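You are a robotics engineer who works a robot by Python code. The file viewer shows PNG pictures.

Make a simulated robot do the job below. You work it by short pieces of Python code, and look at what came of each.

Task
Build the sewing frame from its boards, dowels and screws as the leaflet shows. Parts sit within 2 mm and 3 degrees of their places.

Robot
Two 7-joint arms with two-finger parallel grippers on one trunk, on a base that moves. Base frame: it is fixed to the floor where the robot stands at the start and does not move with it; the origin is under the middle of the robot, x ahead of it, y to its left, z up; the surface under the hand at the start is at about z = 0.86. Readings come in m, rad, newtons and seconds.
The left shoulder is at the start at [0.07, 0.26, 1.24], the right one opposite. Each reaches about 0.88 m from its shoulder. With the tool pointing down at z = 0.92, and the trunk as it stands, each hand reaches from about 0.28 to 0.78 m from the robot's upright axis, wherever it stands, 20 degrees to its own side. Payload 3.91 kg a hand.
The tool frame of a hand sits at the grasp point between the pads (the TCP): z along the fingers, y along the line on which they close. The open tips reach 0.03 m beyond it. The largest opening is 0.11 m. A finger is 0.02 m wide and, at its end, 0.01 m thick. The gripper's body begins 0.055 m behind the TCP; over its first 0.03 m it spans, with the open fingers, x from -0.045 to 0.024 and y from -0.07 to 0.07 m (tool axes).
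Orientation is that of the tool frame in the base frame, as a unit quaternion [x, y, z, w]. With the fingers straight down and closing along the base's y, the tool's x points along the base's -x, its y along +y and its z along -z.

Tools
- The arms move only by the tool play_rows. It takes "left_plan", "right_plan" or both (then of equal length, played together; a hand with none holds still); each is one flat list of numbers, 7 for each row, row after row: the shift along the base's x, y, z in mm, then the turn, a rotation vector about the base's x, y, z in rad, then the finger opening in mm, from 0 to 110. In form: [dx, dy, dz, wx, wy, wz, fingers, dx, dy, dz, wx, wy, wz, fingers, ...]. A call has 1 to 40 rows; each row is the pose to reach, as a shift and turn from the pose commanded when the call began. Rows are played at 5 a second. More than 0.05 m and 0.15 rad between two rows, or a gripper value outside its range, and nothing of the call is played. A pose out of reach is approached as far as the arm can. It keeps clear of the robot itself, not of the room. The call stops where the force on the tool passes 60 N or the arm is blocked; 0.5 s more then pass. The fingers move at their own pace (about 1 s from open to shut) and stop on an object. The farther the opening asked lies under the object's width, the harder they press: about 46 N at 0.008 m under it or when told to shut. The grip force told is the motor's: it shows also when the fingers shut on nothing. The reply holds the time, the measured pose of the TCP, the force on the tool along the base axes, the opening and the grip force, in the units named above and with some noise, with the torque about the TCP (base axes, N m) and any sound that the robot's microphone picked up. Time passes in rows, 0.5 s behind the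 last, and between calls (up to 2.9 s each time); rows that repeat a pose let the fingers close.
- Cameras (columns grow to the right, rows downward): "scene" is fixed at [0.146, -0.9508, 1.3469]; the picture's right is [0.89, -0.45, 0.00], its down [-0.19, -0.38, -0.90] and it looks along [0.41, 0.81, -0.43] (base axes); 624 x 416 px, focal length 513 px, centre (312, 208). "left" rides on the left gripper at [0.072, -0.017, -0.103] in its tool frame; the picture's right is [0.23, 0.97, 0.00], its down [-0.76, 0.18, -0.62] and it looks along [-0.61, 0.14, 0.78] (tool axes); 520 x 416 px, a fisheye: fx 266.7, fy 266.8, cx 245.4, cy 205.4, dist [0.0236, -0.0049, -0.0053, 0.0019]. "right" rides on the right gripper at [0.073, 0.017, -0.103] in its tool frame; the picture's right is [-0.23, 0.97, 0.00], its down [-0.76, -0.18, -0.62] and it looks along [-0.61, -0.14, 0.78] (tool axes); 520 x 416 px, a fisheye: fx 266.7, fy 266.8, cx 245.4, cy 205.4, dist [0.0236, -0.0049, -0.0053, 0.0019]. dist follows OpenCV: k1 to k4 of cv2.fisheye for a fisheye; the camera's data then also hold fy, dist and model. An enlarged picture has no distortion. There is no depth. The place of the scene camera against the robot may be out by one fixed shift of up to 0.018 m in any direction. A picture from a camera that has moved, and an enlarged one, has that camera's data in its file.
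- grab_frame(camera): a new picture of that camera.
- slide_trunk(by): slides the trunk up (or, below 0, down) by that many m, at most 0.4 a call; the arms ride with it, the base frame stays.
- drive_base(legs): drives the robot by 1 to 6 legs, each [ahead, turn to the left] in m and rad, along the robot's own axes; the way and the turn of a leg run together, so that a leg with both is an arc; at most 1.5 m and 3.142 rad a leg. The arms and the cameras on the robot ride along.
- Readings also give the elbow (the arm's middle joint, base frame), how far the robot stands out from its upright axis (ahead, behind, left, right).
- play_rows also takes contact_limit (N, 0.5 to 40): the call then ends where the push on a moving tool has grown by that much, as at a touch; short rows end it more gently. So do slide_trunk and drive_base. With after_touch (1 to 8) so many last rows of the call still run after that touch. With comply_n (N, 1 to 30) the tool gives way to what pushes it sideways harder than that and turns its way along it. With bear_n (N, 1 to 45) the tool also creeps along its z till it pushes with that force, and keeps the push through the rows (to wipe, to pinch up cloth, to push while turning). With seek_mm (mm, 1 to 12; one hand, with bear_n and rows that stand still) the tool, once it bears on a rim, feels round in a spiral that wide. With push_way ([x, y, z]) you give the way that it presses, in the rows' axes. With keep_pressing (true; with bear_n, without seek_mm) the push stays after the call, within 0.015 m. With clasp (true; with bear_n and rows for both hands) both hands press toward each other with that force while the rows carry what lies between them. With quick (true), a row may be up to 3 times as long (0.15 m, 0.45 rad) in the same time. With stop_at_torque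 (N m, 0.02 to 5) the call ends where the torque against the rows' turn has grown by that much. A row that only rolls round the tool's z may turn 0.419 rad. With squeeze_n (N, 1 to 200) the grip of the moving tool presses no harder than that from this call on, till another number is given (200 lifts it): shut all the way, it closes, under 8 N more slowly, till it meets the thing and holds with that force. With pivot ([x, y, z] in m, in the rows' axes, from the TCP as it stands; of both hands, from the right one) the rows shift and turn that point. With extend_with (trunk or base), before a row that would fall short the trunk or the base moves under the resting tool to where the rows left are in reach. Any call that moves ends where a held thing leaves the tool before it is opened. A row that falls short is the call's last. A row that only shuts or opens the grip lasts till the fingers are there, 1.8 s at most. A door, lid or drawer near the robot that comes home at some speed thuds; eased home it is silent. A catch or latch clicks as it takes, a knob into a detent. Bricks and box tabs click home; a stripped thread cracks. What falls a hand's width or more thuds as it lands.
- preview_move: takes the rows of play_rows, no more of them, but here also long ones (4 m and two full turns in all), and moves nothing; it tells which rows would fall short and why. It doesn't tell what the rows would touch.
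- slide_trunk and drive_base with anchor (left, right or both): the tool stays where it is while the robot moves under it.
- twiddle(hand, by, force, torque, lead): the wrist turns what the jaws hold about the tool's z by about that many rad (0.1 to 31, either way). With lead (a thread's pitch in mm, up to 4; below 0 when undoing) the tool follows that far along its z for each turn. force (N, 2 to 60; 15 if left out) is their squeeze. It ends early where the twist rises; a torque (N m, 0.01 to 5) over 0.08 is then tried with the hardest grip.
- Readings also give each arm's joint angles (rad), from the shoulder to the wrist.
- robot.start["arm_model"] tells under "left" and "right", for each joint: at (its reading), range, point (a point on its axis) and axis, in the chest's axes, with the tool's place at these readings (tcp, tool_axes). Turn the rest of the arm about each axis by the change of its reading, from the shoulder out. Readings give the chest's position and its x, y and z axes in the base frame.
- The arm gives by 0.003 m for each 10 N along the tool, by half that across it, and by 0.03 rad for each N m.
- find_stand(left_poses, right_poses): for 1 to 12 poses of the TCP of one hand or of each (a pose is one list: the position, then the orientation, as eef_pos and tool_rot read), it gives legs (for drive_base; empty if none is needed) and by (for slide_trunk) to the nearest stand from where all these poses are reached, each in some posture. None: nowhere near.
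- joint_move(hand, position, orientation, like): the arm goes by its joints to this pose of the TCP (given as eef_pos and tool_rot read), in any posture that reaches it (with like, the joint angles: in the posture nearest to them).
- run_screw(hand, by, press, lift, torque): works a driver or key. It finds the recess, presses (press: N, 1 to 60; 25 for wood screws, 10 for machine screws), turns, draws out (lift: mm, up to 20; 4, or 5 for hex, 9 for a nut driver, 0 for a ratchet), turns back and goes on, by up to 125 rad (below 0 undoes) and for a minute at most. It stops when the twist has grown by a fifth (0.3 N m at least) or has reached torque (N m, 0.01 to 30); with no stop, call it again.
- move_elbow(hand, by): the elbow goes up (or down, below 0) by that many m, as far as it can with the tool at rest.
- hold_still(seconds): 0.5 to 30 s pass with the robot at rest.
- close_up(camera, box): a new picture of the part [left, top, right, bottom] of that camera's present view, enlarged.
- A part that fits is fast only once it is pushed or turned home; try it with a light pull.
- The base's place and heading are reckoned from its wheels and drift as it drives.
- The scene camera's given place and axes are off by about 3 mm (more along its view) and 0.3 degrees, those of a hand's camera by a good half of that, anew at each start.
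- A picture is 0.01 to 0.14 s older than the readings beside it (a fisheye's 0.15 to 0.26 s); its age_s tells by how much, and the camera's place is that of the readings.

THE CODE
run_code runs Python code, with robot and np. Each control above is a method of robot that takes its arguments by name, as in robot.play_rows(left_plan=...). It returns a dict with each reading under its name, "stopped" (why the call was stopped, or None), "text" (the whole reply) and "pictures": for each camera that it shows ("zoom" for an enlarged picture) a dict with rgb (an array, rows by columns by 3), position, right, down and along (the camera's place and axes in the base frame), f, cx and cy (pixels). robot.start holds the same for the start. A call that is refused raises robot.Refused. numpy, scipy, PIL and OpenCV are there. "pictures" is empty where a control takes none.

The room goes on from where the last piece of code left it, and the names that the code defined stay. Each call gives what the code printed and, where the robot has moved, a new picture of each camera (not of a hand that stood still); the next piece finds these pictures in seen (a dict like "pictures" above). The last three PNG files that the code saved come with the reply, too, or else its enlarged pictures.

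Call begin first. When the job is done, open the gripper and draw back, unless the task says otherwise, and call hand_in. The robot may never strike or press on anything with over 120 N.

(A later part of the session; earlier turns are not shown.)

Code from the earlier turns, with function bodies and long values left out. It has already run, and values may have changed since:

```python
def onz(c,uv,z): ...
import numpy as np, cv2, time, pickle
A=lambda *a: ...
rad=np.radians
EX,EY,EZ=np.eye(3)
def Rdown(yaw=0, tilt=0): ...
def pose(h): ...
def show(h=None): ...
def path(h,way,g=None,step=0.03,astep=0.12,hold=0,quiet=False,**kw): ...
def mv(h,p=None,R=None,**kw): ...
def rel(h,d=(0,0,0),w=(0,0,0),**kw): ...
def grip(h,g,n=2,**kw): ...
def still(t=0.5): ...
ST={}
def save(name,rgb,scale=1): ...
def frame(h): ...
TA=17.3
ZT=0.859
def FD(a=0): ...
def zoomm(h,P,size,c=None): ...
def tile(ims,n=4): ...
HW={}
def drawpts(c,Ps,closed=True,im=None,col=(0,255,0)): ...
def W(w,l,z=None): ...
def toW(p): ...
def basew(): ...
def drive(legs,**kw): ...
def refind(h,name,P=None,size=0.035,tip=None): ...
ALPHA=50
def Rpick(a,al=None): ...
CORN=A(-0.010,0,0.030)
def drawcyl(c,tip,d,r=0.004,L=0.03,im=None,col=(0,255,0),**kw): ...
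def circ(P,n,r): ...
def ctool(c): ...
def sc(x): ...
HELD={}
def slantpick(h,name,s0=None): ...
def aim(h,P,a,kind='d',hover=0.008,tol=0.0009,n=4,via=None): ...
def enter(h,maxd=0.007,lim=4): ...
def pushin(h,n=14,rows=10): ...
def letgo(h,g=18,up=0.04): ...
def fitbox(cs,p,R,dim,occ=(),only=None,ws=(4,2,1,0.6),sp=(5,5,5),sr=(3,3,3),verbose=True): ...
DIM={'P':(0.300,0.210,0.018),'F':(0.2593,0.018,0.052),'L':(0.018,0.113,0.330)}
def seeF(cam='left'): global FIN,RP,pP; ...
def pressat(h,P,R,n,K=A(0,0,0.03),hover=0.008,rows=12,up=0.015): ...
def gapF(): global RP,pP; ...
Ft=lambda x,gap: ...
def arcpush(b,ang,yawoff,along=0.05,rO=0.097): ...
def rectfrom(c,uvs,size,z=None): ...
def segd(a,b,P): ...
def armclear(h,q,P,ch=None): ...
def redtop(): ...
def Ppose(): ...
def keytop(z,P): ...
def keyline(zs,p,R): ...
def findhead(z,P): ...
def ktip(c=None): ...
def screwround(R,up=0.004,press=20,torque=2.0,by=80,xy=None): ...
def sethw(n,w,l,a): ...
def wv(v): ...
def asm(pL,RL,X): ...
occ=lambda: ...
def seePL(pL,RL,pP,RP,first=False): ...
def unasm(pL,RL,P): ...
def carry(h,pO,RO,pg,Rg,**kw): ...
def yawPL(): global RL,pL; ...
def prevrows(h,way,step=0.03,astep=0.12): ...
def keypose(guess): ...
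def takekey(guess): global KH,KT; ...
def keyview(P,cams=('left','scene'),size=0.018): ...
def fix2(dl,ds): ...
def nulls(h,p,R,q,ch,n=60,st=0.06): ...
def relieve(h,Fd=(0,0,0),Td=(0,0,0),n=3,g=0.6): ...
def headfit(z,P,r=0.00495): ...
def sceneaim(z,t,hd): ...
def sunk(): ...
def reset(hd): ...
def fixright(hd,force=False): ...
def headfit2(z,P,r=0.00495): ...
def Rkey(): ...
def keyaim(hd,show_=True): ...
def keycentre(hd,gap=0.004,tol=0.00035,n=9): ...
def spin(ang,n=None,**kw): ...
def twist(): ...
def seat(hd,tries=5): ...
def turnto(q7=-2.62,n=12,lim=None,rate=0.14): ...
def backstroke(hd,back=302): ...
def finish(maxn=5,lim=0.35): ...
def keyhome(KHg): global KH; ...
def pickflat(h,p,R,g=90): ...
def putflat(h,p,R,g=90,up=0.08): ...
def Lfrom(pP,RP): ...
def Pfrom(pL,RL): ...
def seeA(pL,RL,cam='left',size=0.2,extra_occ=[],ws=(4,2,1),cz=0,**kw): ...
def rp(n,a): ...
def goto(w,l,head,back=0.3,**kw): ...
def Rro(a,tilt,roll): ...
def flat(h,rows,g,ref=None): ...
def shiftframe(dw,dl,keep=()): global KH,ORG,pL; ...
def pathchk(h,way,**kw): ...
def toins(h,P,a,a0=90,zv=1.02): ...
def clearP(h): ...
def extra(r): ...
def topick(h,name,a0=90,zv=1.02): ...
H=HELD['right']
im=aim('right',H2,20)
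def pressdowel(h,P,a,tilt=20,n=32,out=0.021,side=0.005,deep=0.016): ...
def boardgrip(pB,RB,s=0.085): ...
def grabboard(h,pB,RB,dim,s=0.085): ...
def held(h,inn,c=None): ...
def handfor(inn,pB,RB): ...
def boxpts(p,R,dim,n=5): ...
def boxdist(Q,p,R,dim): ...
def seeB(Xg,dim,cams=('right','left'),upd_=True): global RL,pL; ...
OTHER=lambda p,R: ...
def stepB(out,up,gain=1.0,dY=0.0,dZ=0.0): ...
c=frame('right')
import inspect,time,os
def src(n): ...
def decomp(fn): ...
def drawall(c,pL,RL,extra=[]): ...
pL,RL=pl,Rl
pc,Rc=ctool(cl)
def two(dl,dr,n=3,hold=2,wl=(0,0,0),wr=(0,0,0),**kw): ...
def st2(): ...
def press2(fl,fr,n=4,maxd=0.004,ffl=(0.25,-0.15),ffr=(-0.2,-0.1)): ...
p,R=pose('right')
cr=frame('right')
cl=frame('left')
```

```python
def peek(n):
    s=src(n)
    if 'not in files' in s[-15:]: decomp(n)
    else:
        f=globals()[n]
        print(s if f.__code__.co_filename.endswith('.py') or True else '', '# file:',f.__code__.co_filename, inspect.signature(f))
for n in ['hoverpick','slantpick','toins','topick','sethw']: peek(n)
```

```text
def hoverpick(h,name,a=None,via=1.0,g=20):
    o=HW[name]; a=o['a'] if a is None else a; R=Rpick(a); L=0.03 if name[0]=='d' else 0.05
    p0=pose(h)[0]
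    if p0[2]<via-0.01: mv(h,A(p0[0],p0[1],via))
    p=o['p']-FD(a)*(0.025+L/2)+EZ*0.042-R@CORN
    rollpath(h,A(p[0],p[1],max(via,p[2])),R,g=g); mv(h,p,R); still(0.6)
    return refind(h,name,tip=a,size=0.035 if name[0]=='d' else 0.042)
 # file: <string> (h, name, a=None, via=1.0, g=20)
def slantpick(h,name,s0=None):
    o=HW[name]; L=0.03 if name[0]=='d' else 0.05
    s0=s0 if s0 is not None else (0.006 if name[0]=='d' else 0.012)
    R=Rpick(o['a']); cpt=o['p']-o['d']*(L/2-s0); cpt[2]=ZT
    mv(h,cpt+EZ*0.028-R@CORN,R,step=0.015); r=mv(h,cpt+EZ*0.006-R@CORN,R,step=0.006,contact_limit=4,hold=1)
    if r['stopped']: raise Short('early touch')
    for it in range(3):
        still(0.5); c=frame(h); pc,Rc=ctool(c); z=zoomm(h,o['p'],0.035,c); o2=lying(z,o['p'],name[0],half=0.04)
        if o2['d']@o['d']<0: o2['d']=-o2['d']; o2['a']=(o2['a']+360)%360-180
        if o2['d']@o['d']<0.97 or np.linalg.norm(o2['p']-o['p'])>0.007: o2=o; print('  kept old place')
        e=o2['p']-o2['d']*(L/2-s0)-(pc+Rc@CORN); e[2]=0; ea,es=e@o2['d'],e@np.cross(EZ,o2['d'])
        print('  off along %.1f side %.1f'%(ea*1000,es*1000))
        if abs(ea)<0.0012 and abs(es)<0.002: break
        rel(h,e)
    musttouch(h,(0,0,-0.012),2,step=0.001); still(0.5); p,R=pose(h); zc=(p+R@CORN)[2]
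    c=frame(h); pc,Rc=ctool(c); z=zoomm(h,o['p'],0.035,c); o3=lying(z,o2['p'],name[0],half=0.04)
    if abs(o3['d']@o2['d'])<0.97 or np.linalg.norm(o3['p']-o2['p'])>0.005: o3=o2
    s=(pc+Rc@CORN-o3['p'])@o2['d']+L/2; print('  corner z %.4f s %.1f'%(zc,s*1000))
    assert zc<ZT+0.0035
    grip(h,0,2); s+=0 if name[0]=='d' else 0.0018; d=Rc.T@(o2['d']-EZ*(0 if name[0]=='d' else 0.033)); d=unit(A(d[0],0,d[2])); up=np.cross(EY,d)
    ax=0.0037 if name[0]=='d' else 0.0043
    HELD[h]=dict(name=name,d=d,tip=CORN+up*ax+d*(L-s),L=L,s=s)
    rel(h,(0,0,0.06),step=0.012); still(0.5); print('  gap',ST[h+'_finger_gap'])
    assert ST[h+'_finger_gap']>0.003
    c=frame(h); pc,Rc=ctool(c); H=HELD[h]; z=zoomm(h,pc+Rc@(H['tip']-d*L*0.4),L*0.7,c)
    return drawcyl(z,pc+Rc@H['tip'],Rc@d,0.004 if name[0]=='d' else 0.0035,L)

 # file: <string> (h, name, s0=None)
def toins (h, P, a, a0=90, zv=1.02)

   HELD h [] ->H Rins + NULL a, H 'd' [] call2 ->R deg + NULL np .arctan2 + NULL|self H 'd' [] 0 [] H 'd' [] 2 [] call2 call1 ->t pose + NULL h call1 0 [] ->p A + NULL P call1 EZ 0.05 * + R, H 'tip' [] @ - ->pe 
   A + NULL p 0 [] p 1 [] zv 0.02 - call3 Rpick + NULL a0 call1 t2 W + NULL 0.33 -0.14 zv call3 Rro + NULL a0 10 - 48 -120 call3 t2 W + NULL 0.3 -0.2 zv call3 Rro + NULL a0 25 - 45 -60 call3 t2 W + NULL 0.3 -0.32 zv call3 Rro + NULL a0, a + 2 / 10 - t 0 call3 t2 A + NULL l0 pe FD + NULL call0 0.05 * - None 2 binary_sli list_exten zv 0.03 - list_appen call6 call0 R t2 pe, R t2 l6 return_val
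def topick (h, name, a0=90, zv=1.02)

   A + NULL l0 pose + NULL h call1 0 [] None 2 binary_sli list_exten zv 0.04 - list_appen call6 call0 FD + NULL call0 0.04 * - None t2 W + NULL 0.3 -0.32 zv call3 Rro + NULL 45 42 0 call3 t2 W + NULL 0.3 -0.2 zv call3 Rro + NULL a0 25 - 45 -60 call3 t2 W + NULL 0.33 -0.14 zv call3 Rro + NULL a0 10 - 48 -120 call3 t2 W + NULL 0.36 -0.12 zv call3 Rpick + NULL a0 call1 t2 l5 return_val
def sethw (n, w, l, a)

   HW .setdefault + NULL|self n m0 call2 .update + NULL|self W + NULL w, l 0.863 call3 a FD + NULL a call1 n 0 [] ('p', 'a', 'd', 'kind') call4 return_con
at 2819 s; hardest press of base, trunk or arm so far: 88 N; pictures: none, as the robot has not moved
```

```python
for n in ['aim','enter','pushin','letgo','pressdowel','Rins','Rpick']: peek(n)
```

```text
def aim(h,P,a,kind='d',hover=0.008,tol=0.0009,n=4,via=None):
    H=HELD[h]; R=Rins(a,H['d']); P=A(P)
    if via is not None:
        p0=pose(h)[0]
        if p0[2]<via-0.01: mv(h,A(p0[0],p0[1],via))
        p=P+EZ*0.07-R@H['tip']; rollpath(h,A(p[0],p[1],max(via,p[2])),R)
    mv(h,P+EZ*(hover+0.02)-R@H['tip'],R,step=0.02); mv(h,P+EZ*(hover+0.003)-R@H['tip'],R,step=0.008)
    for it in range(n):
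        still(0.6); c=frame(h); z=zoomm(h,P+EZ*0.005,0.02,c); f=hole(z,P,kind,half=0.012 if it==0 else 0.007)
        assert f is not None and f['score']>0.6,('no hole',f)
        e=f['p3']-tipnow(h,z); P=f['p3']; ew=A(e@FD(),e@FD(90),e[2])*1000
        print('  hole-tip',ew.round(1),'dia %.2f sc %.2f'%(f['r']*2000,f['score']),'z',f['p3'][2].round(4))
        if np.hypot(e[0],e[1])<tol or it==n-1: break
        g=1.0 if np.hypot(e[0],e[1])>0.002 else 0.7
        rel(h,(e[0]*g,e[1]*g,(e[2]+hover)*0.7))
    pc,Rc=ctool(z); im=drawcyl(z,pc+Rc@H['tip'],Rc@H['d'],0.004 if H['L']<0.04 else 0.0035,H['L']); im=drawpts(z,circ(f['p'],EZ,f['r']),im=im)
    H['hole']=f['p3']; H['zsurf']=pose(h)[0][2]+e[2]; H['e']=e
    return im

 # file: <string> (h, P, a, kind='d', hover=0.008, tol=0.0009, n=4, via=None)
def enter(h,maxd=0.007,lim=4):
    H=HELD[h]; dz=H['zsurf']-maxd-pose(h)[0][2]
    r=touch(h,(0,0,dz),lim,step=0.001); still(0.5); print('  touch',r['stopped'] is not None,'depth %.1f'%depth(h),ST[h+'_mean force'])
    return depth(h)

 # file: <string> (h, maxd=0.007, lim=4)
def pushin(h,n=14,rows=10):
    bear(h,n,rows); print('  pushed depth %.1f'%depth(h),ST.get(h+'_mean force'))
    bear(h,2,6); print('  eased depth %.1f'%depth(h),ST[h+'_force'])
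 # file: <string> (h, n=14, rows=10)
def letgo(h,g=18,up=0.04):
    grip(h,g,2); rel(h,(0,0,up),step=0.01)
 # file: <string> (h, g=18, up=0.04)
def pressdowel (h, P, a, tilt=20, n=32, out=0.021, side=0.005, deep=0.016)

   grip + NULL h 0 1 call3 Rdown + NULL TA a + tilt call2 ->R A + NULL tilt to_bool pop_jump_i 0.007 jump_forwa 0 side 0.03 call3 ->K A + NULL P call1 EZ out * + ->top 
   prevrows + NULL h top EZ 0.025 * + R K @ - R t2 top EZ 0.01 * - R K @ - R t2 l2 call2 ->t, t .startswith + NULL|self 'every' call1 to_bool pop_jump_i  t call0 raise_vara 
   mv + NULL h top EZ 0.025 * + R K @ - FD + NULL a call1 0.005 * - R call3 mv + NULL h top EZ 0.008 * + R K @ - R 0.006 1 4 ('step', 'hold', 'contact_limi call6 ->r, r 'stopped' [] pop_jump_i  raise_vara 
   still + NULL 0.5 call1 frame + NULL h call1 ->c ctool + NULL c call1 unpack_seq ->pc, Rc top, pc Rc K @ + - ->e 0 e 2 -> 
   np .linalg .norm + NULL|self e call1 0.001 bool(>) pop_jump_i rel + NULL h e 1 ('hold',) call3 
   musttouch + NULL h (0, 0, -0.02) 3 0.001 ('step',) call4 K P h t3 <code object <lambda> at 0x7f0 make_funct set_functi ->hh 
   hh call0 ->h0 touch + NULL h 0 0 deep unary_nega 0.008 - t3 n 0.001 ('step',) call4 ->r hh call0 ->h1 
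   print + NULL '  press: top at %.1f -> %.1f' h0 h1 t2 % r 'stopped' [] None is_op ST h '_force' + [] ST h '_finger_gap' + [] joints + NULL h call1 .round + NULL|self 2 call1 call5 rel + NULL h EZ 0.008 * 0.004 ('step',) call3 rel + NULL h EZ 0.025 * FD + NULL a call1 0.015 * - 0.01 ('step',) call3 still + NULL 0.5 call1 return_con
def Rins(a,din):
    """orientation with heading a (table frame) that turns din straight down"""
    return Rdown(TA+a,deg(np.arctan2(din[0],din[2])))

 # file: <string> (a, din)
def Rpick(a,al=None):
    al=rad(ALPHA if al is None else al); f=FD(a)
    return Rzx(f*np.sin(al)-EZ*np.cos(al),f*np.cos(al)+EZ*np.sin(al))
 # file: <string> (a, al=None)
at 2819 s; hardest press of base, trunk or arm so far: 88 N; pictures: none, as the robot has not moved
```

```python
for n in ['pickflat','putflat','boardgrip','grabboard','goto','trunk','drive']: peek(n)
```

```text
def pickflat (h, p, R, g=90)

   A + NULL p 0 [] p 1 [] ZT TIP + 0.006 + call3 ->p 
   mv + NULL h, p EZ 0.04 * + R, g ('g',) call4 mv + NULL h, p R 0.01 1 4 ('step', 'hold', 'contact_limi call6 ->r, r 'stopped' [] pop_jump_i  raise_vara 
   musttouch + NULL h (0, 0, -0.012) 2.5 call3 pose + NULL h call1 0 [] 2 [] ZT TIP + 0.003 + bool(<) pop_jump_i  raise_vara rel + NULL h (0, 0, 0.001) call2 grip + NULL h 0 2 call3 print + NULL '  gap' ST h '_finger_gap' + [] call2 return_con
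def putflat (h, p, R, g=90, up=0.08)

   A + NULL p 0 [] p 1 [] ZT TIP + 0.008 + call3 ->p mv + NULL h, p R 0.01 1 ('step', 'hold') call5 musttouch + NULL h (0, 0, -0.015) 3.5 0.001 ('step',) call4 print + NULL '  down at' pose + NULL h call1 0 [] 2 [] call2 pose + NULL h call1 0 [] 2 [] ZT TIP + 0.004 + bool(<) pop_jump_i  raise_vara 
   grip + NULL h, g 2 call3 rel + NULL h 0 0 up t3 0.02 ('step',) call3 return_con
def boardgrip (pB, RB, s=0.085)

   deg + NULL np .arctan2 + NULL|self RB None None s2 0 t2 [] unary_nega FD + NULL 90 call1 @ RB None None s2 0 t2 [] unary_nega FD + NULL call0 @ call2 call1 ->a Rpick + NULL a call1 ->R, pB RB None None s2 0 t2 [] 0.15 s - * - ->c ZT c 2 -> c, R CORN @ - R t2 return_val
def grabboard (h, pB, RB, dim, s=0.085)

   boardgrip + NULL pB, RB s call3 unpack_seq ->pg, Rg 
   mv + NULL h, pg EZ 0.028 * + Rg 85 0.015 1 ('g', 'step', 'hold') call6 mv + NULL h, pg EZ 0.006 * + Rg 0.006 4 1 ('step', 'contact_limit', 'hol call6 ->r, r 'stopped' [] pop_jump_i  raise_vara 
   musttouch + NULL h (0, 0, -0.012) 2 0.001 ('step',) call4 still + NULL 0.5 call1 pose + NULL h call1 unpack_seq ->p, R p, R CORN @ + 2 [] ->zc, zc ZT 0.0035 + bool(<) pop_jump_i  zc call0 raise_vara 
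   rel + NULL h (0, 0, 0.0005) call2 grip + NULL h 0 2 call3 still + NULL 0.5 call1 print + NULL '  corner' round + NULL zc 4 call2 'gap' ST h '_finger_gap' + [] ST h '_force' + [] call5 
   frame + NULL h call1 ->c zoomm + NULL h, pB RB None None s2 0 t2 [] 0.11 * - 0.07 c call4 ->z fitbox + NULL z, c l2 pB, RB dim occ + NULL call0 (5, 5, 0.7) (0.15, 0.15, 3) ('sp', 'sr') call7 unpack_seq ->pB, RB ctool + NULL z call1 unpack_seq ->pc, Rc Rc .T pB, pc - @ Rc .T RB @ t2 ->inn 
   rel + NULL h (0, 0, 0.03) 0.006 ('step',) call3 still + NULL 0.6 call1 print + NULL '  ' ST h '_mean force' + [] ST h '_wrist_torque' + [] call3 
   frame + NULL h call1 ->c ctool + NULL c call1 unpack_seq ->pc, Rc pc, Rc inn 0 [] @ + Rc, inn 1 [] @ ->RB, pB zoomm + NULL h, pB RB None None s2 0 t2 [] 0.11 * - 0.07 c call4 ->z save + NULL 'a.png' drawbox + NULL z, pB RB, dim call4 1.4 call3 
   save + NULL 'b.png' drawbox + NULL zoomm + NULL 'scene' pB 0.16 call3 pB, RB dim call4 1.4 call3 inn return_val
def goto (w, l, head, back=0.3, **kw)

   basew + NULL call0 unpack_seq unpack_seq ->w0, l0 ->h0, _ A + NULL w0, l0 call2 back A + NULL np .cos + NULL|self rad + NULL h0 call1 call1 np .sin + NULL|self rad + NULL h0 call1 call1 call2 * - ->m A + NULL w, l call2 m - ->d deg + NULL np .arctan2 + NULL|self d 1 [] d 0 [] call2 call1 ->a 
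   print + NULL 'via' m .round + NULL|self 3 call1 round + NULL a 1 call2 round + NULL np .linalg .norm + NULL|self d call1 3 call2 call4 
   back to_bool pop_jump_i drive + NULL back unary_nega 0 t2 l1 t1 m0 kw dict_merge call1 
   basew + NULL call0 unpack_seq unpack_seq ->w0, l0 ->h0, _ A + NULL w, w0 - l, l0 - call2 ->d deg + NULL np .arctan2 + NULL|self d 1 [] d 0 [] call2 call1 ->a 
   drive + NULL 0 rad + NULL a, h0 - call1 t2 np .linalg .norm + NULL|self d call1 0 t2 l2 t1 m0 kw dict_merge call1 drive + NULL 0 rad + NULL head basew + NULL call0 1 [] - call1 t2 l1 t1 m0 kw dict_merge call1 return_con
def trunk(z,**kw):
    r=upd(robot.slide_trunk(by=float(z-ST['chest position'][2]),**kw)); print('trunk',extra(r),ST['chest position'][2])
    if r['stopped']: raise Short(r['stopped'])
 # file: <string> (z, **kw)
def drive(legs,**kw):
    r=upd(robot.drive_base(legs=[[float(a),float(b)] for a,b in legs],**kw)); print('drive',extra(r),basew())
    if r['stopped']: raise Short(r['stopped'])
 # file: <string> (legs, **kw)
at 2819 s; hardest press of base, trunk or arm so far: 88 N; pictures: none, as the robot has not moved
```

```python
p,R=pose('left')
path('left',[(p+A([0,0,0.07]),R),(W(0.45,-0.15,1.33),Rdown(TA-80,30))],g=20)
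print({k:(toW(v['p']).round(3),round(v['a'])) for k,v in HW.items()})
print(ALPHA,CORN,basew())
way=topick('right','d8')
o=HW['d8']; Rp=Rpick(80); ph=o['p']-FD(80)*0.04+EZ*0.042-Rp@CORN
print(prevrows('right',way+[(ph,Rp),(ph-EZ*0.04+FD(80)*0.03,Rp)]))
peek('pathchk'); peek('refind'); peek('rollpath')
```

```text
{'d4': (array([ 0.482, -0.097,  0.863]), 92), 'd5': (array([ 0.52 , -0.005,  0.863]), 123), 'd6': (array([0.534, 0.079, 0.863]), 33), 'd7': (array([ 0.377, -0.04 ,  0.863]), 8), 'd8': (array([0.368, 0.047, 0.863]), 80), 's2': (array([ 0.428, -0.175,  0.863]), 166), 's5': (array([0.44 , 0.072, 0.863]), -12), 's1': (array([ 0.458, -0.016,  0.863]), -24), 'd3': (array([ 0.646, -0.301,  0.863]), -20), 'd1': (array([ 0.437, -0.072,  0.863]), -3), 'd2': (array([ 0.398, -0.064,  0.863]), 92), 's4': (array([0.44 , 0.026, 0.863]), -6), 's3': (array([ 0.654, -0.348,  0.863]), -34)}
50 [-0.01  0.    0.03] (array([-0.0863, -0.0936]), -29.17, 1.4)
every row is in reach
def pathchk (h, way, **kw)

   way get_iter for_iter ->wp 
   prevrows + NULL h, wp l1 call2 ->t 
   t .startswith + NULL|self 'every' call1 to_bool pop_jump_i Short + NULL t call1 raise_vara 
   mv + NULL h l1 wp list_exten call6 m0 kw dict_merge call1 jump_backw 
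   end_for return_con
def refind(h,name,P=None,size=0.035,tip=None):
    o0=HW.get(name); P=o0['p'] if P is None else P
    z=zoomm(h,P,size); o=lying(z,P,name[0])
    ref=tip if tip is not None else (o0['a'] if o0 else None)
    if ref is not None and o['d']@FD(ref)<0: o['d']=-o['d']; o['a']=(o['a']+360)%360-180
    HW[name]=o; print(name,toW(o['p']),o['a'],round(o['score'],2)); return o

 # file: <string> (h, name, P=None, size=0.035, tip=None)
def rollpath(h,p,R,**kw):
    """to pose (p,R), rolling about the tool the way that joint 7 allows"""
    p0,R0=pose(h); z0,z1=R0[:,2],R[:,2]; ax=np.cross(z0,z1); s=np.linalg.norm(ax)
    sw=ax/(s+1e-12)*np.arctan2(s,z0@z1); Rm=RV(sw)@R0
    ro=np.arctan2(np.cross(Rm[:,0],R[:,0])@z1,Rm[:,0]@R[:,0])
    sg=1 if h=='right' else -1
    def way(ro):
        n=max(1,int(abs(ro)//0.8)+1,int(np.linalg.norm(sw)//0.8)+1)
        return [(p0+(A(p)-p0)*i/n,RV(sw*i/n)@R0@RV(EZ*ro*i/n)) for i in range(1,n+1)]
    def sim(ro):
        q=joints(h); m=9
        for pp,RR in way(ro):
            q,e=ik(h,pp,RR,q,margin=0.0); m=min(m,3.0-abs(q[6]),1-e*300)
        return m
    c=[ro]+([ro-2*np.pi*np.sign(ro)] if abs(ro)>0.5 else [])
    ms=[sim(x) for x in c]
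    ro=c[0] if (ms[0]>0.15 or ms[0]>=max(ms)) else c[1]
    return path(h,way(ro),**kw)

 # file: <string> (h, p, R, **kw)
at 2823 s; hardest press of base, trunk or arm so far: 88 N; pictures: scene, left
```

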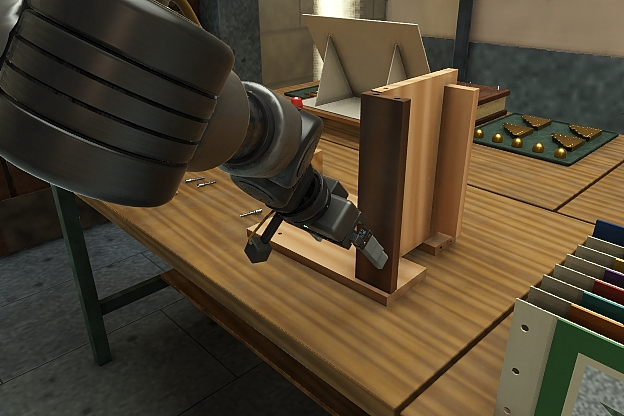

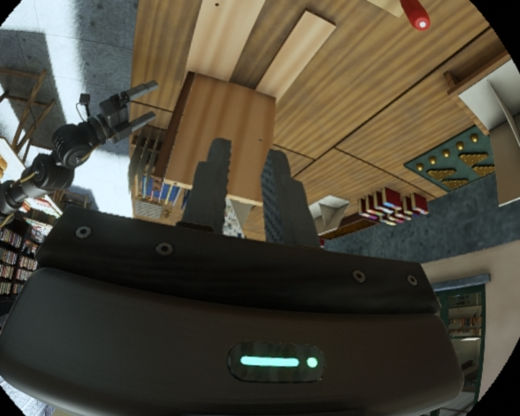

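```python
mv('left',W(0.5,-0.1,1.40),Rdown(TA-80,30),quiet=True)
r=path('right',topick('right','d8'),g=20)
o=HW['d8']; Rp=Rpick(80); ph=o['p']-FD(80)*0.04+EZ*0.042-Rp@CORN
mv('right',ph+EZ*0.03,Rp); mv('right',ph,Rp,hold=1); still(0.6)
z=zoomm('right',o['p'],0.045)
o2=refind('right','d8',tip=80)
save('a.png',drawcyl(z,o2['p']+o2['d']*0.015,o2['d'],0.004,0.03),1.2); show('right')
```

```text
d8 [0.3735 0.0437 0.863 ] 81.0 0.44
right p [0.3414 0.1112 0.9315] z [-0.098  0.76  -0.642] x [-0.087  0.637  0.766] F [-0.5, 0.0, 0.5] T [-0.01, 0.02, 0.02] gap 0.0203 gf 0.1 q [ 1.09 -0.36 -2.08  1.01 -0.29  0.2  -2.05]
at 2837 s; hardest press of base, trunk or arm so far: 88 N; pictures: scene, right, left, a.png
```

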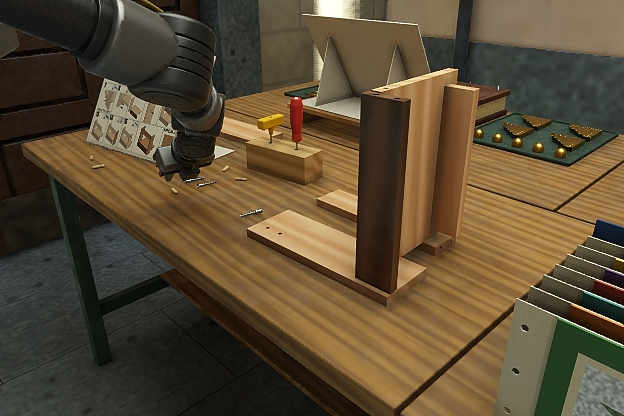

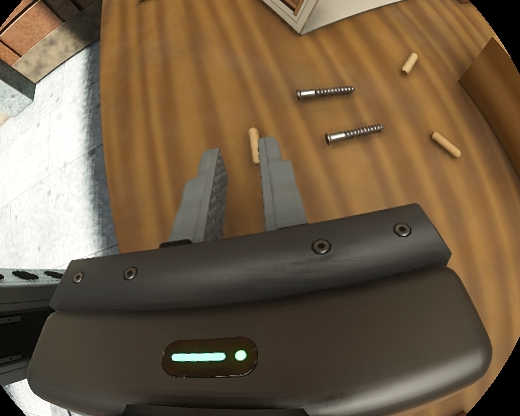

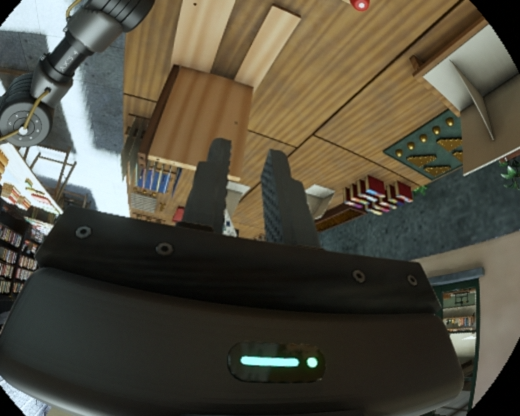

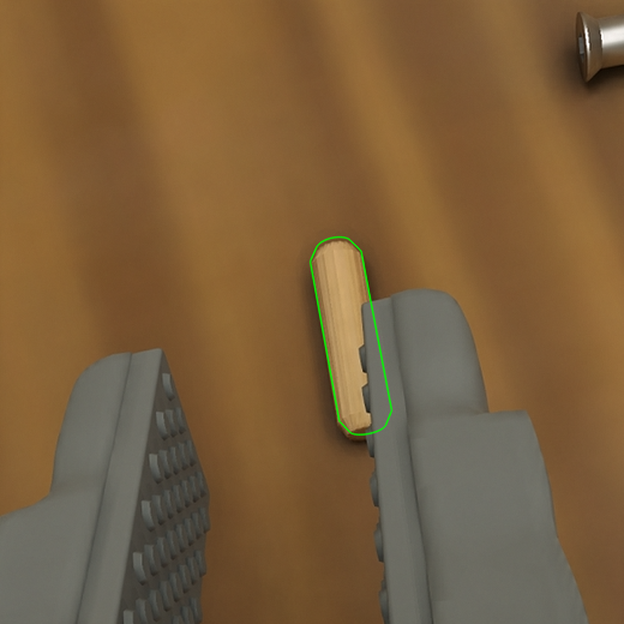

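```python
im=slantpick('right','d8')
H=HELD['right']; H['tip']=H['tip']-H['d']*0.0013+A([0,-0.00095,0])
c=frame('right'); pc,Rc=ctool(c); z=zoomm('right',pc+Rc@(H['tip']-H['d']*0.012),0.021,c)
save('a.png',tile([im,drawcyl(z,pc+Rc@H['tip'],Rc@H['d'],0.004,0.03)],2),1.2); show('right')
```

```text
[right] right hand out of reach, approached as far as the arm can: row 1 (row 1: the arm would meet the robot's body; short by 0.006 m and 0.0 rad)
Traceback (most recent call last):
  File "code274", line 1, in <module>
    im=slantpick('right','d8')
Short: right hand out of reach, approached as far as the arm can: row 1 (row 1: the arm would meet the robot's body; short by 0.006 m and 0.0 rad)
at 2838 s; hardest press of base, trunk or arm so far: 88 N; pictures: scene, right
```

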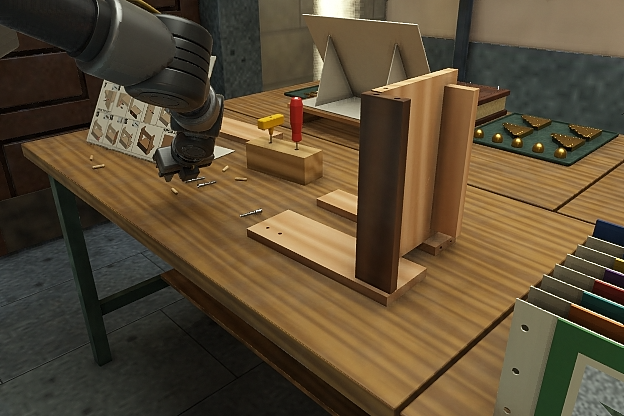

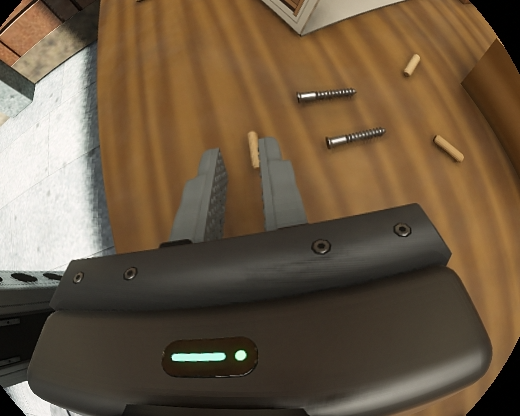

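```python
rel('right',(0,0,0.06),quiet=True)
drive([(0,rad(25))],anchor='both'); show()
mv('right',ph+FD(80)*-0.01,Rp,hold=1); still(0.6)
z=zoomm('right',o2['p'],0.045)
o2=refind('right','d8',tip=80)
save('a.png',drawcyl(z,o2['p']+o2['d']*0.015,o2['d'],0.004,0.03),1.2); show('right')
```

```text
drive  (array([-0.0898, -0.0915]), -2.82, 1.401)
left p [0.4974 0.0792 1.4002] z [ 0.24  -0.431 -0.87 ] x [-0.421  0.761 -0.493] F [0.2, -0.3, 0.1] T [-0.01, -0.04, 0.02] gap 0.0202 gf 0.0 q [ 2.11  0.3  -1.71  1.44 -1.08  0.55  1.63]
right p [0.3372 0.1253 0.9897] z [-0.114  0.755 -0.646] x [-0.099  0.638  0.764] F [-0.3, -0.2, -0.4] T [0.0, 0.0, -0.04] gap 0.0203 gf 0.0 q [ 1.21  0.17 -1.95  1.64 -0.24 -0.24 -1.88]
d8 [0.3712 0.0477 0.863 ] 81.0 0.53
right p [0.3396 0.1044 0.9321] z [-0.098  0.756 -0.647] x [-0.087  0.641  0.762] F [0.5, 0.4, 1.0] T [0.02, 0.02, 0.02] gap 0.0203 gf 0.1 q [ 1.1   0.2  -2.    1.54 -0.15 -0.19 -1.99]
at 2845 s; hardest press of base, trunk or arm so far: 88 N; pictures: scene, right, left, a.png
```

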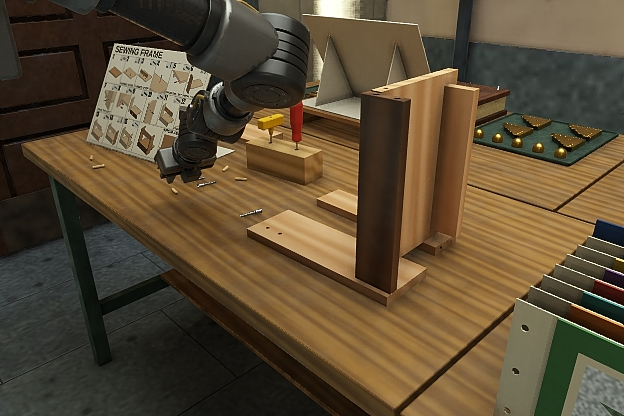

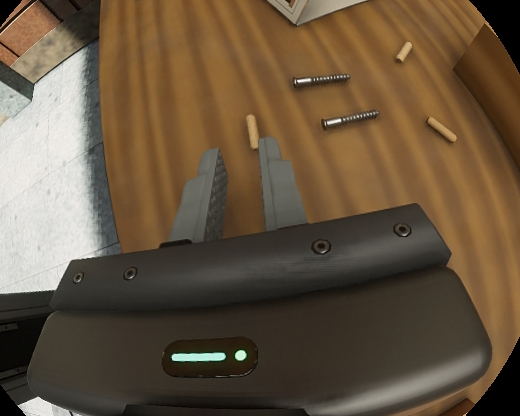

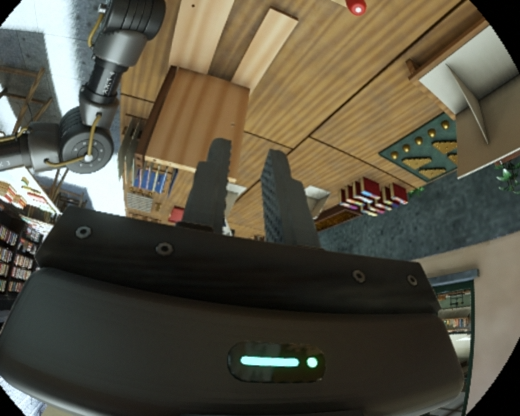

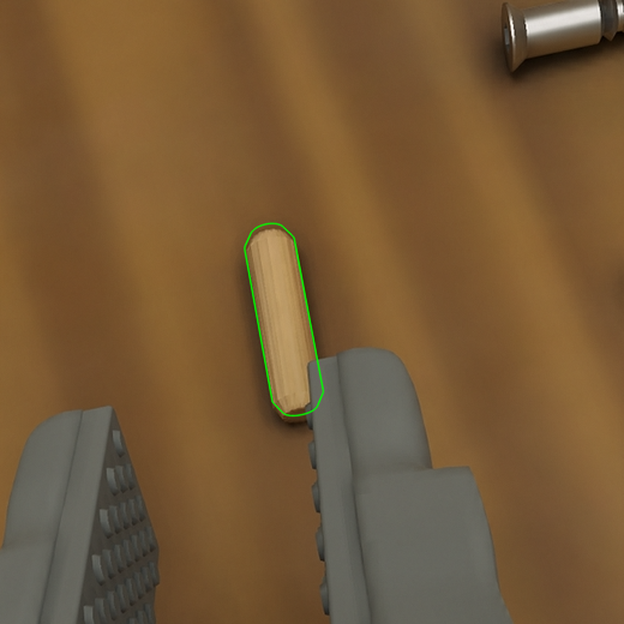

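```python
im=slantpick('right','d8')
H=HELD['right']; H['tip']=H['tip']-H['d']*0.0013+A([0,-0.00095,0])
c=frame('right'); pc,Rc=ctool(c); z=zoomm('right',pc+Rc@(H['tip']-H['d']*0.012),0.021,c)
save('a.png',tile([im,drawcyl(z,pc+Rc@H['tip'],Rc@H['d'],0.004,0.03)],2),1.2); show('right')
pL,RL=seeA(pL,RL,'left',cz=0.012) if False else (pL,RL)
```

```text
off along 1.1 side 0.0
  corner z 0.8601 s 6.1
  gap 0.0061
right p [0.3379 0.1454 0.9479] z [-0.112  0.754 -0.648] x [-0.094  0.641  0.762] F [0.9, -0.1, 0.1] T [-0.03, 0.01, 0.01] gap 0.0061 gf 46.0 q [ 1.13  0.1  -1.96  1.47 -0.22 -0.18 -1.94]
at 2853 s; hardest press of base, trunk or arm so far: 88 N; pictures: scene, right, a.png
```

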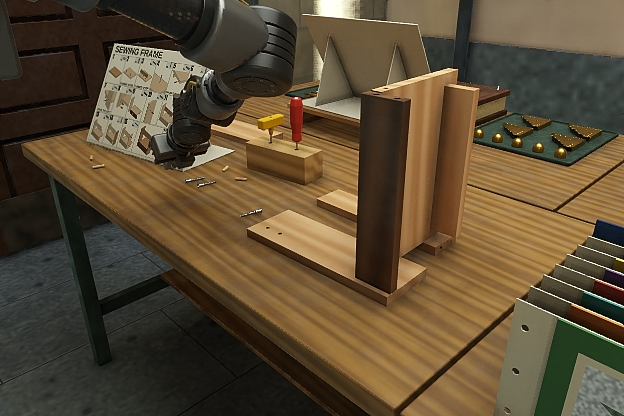

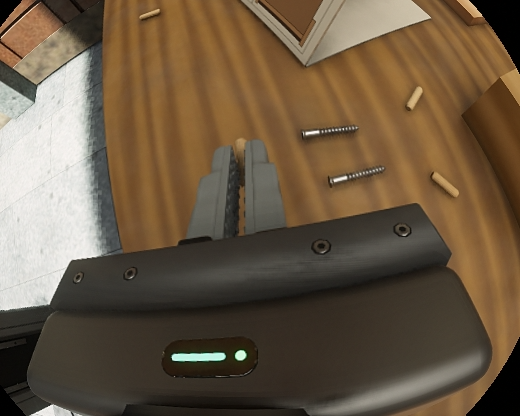

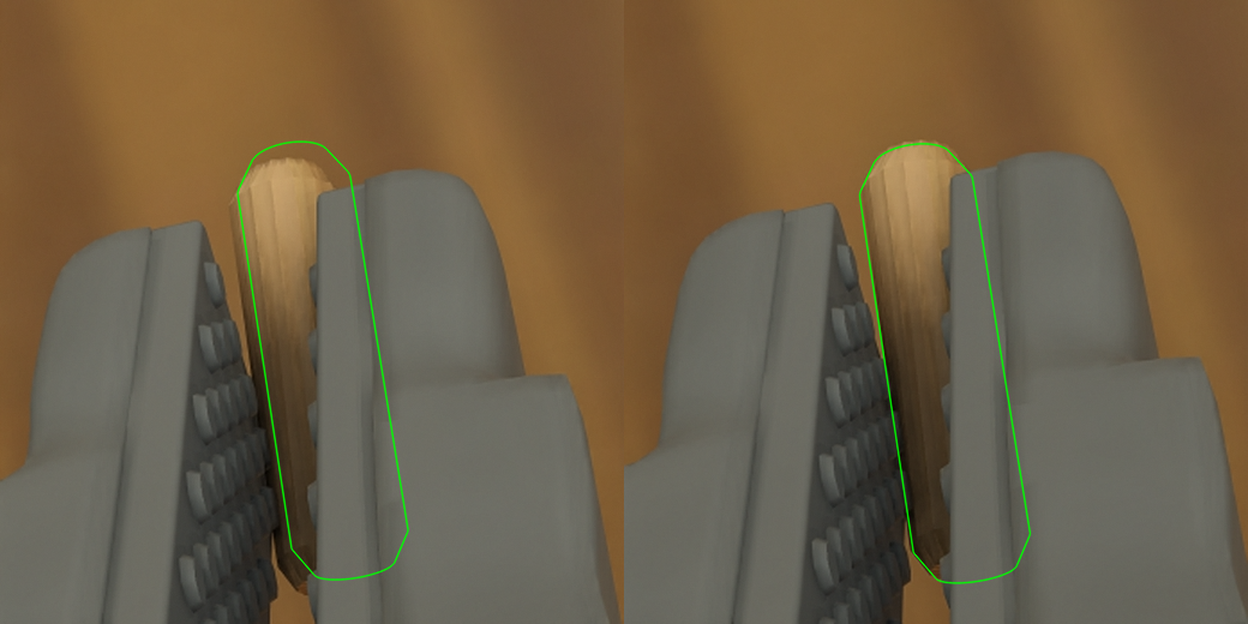

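```python
Ph=asm(pL,RL,(18,29.7,267)); Ph[2]=ZT+0.018; print(toW(Ph))
for a in (0,20,40,60):
    way=toins('right',Ph,a,a0=81)
    print(a,prevrows('right',way+[(way[-1][0]-EZ*0.06,way[-1][1])])[:300])
```

```text
[ 0.3971 -0.3112  0.877 ]
0 every row is in reach
20 every row is in reach
40 every row is in reach
60 every row is in reach
at 2853 s; hardest press of base, trunk or arm so far: 88 N; pictures: scene
```

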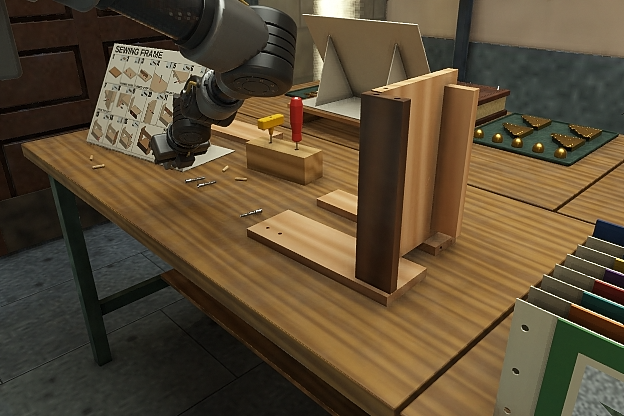

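```python
r=path('right',toins('right',Ph,20,a0=81),hold=1); still(0.6)
c=frame('right'); z=zoomm('right',Ph,0.06,c)
im=drawall(z,pL,RL); im=drawpts(z,circ(Ph,EZ,0.004),im=im); im=drawpts(z,circ(asm(pL,RL,(18,29.7,301)),EZ,0.004),im=im)
save('a.png',im,1.3); show('right')
```

```text
right p [ 0.447  -0.1778  0.9663] z [ 0.509  0.393 -0.766] x [-0.604 -0.471 -0.643] F [1.0, 0.3, 0.4] T [-0.01, -0.01, -0.02] gap 0.0061 gf 46.0 q [ 0.89  0.85 -1.64  2.06 -0.27 -0.93  1.56]
at 2862 s; hardest press of base, trunk or arm so far: 88 N; pictures: scene, right, a.png
```

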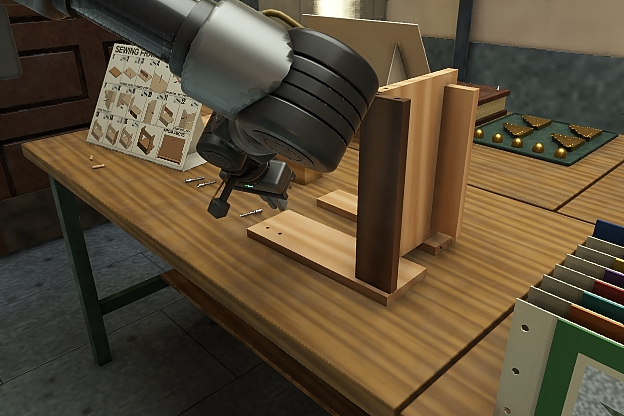

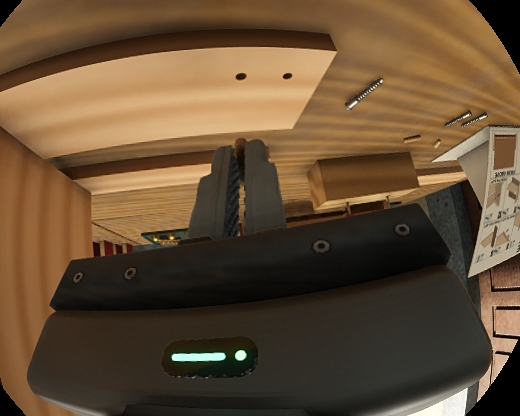

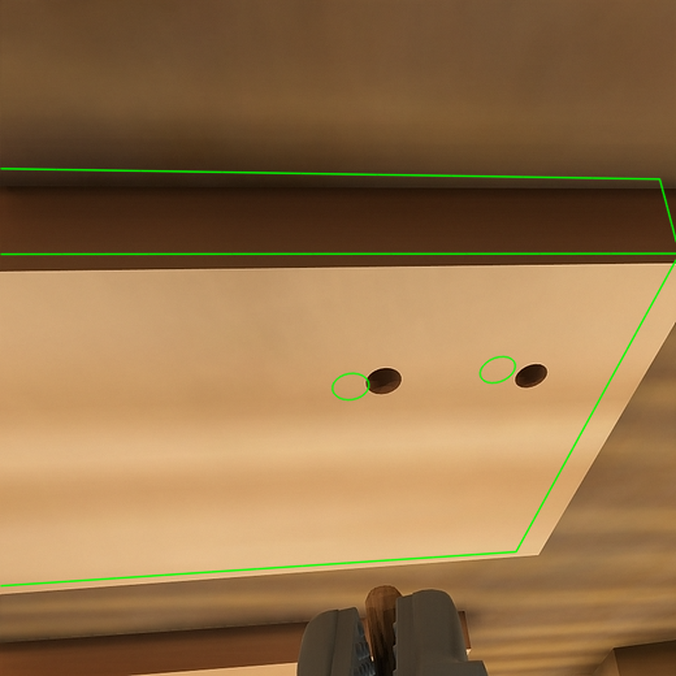

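```python
P1=onz(z,(383/1.3,380/1.3),ZT+0.018); P2=onz(z,(531/1.3,375/1.3),ZT+0.018)
print(toW(P1),toW(P2),np.linalg.norm(P1-P2), wv(P1-Ph)*1000)
pL=pL+(P1-Ph); pL[2]=ZT+0.009
yaw=np.arctan2(RL[1,1],RL[0,1]); y_=A([np.cos(yaw),np.sin(yaw),0]); RL=np.c_[EZ,y_,np.cross(EZ,y_)]
pL,RL=fitbox([z,c],pL,RL,DIM['L'],occ()+[(*Pfrom(pL,RL),DIM['P']),(asm(pL,RL,(168,17.7,35)),RL,DIM['D'])],sp=(3,3,0.5),sr=(0.2,0.2,2))
print(unasm(pL,RL,P1),unasm(pL,RL,P2))
im=aim('right',P1,20); save('a.png',im,1.3)
```

```text
[ 0.395  -0.3043  0.877 ] [ 0.3934 -0.2707  0.877 ] 0.03365516598643803 [-2.1008  6.8572  0.    ]
  fit shift [ 3.9  0.4 -1.5] turn [-0.14  0.05  0.57] 0-1+1:8/8 1+1+1:66/69 2-1-1:98/99 2+1-1:96/96 2+1+1:94/118
[ 19.6852  26.7613 267.0768] [ 19.7647  26.7605 300.7319]
  hole-tip [  0.8  -3.  -11.8] dia 7.85 sc 1.00 z 0.8764
  hole-tip [ 0.4  0.4 -9.5] dia 7.73 sc 0.99 z 0.8745
at 2866 s; hardest press of base, trunk or arm so far: 88 N; pictures: scene, right, a.png
```

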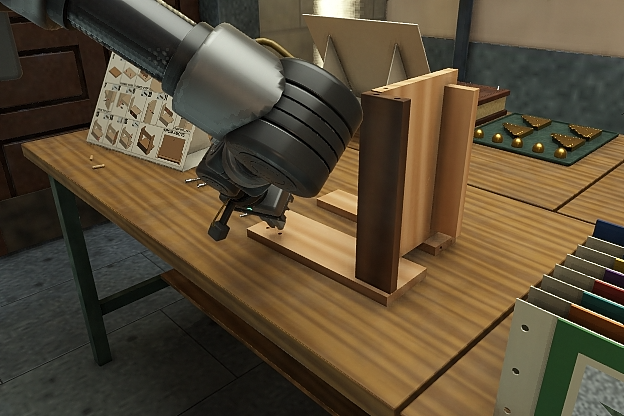

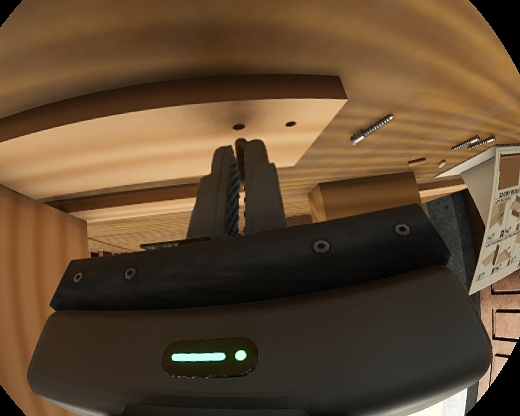

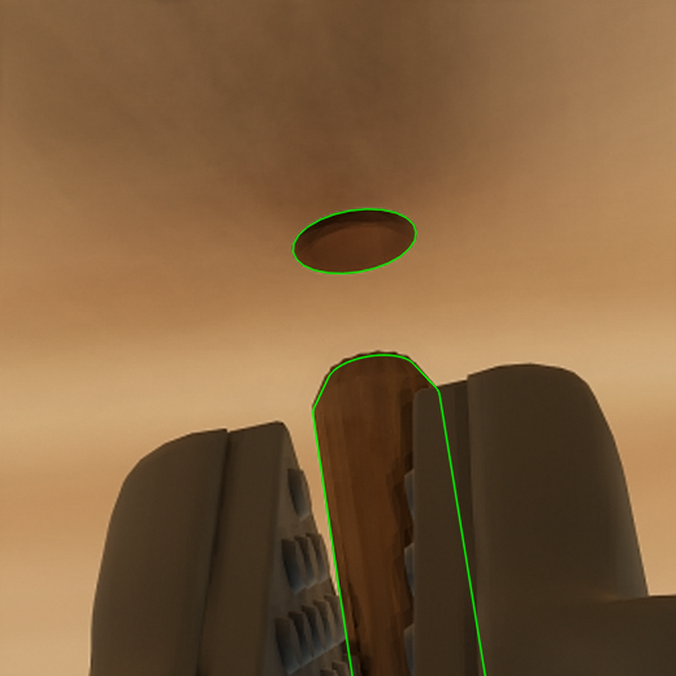

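```python
d=enter('right')
z=zoomm('right',HELD['right']['hole']+EZ*0.005,0.02); save('a.png',z['rgb'],1)
if d>2.0:
    pushin('right',14,10); z2=zoomm('right',HELD['right']['hole']+EZ*0.005,0.02); save('a.png',tile([z['rgb'],z2['rgb']],2),1)
show('right')
```

```text
touch True depth 1.6 [0.03, 0.5, 0.46]
right p [ 0.4458 -0.1709  0.9119] z [ 0.513  0.397 -0.761] x [-0.602 -0.465 -0.649] F [0.0, 1.4, 0.5] T [-0.08, 0.02, 0.01] gap 0.0061 gf 45.9 q [ 0.8   0.78 -1.7   1.91 -0.03 -0.86  1.38]
at 2870 s; hardest press of base, trunk or arm so far: 88 N; pictures: scene, right, a.png
```

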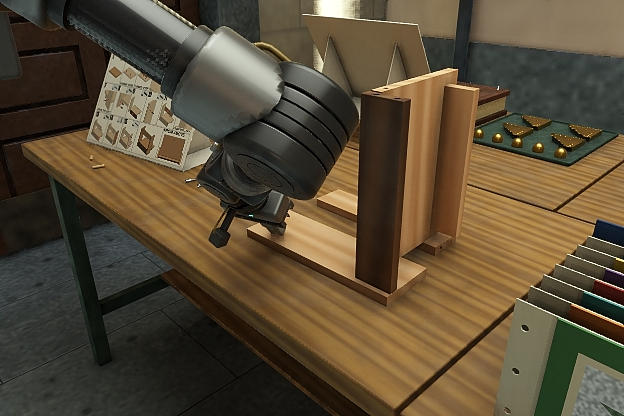

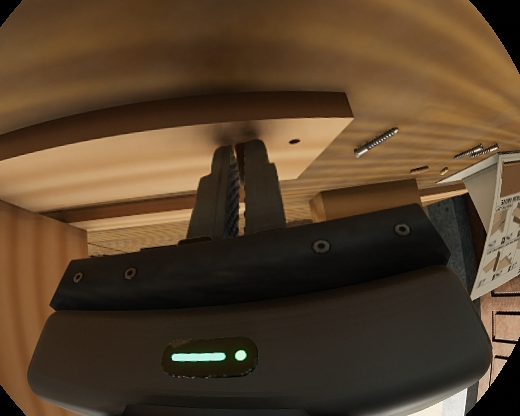

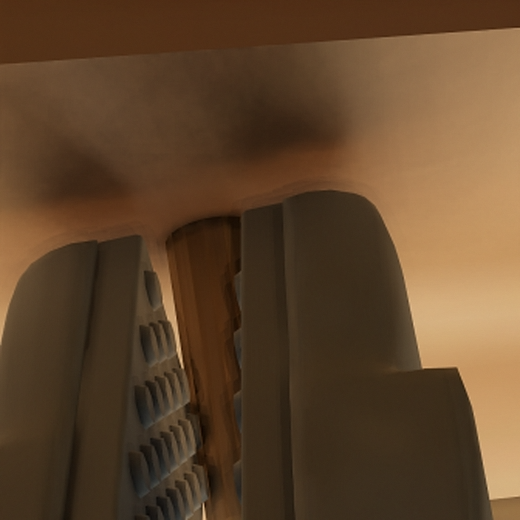

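```python
pushin('right',14,10); z2=zoomm('right',HELD['right']['hole']+EZ*0.005,0.02); save('a.png',tile([z['rgb'],z2['rgb']],2),1)
show('right')
```

```text
pushed depth 6.4 [-0.3, 0.23, 11.54]
  eased depth 6.0 [0.4, 2.2, 3.4]
right p [ 0.4451 -0.1692  0.9075] z [ 0.514  0.403 -0.757] x [-0.6   -0.462 -0.653] F [0.4, 2.2, 3.4] T [0.1, -0.13, 0.01] gap 0.0061 gf 46.5 q [ 0.79  0.78 -1.7   1.9  -0.   -0.85  1.36]
at 2874 s; hardest press of base, trunk or arm so far: 88 N; pictures: scene, a.png
```

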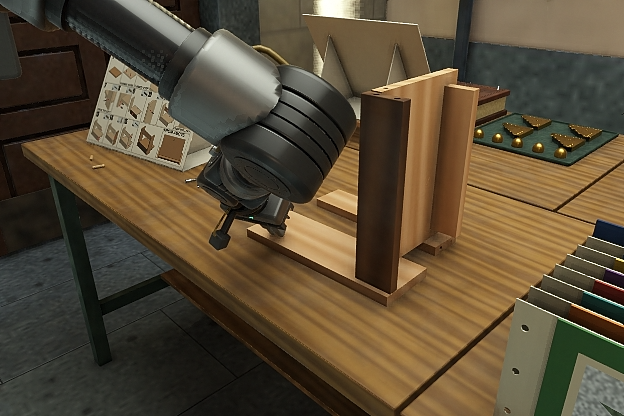

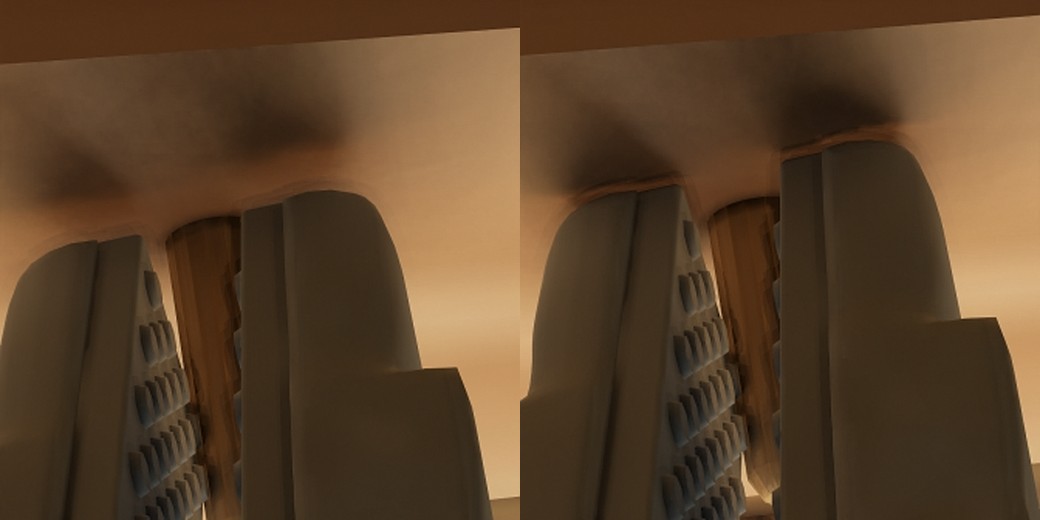

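```python
Hh=HELD['right']['hole'].copy()
letgo('right',18,0.04)
Pd=Hh.copy(); Pd[2]=ZT+0.017
pressdowel('right',Pd,20,20,32,0.024)
c=frame('right'); z=zoomm('right',Pd+EZ*0.01,0.03,c)
save('a.png',drawcyl(z,Pd+EZ*0.018,EZ,0.004,0.018),1.3); show('right')
```

```text
press: top at 26.6 -> 20.2 True [-1.2, -1.0, 5.7] 0.0 [ 1.02  0.62 -1.57  1.79 -0.97 -0.71  2.07]
right p [ 0.4538 -0.1705  0.957 ] z [ 0.283  0.214 -0.935] x [-0.743 -0.567 -0.355] F [0.6, -0.4, 0.3] T [-0.01, -0.03, 0.0] gap 0.0 gf 34.5 q [ 1.07  0.65 -1.55  1.91 -1.09 -0.72  2.2 ]
at 2889 s; hardest press of base, trunk or arm so far: 88 N; pictures: scene, right, a.png
```

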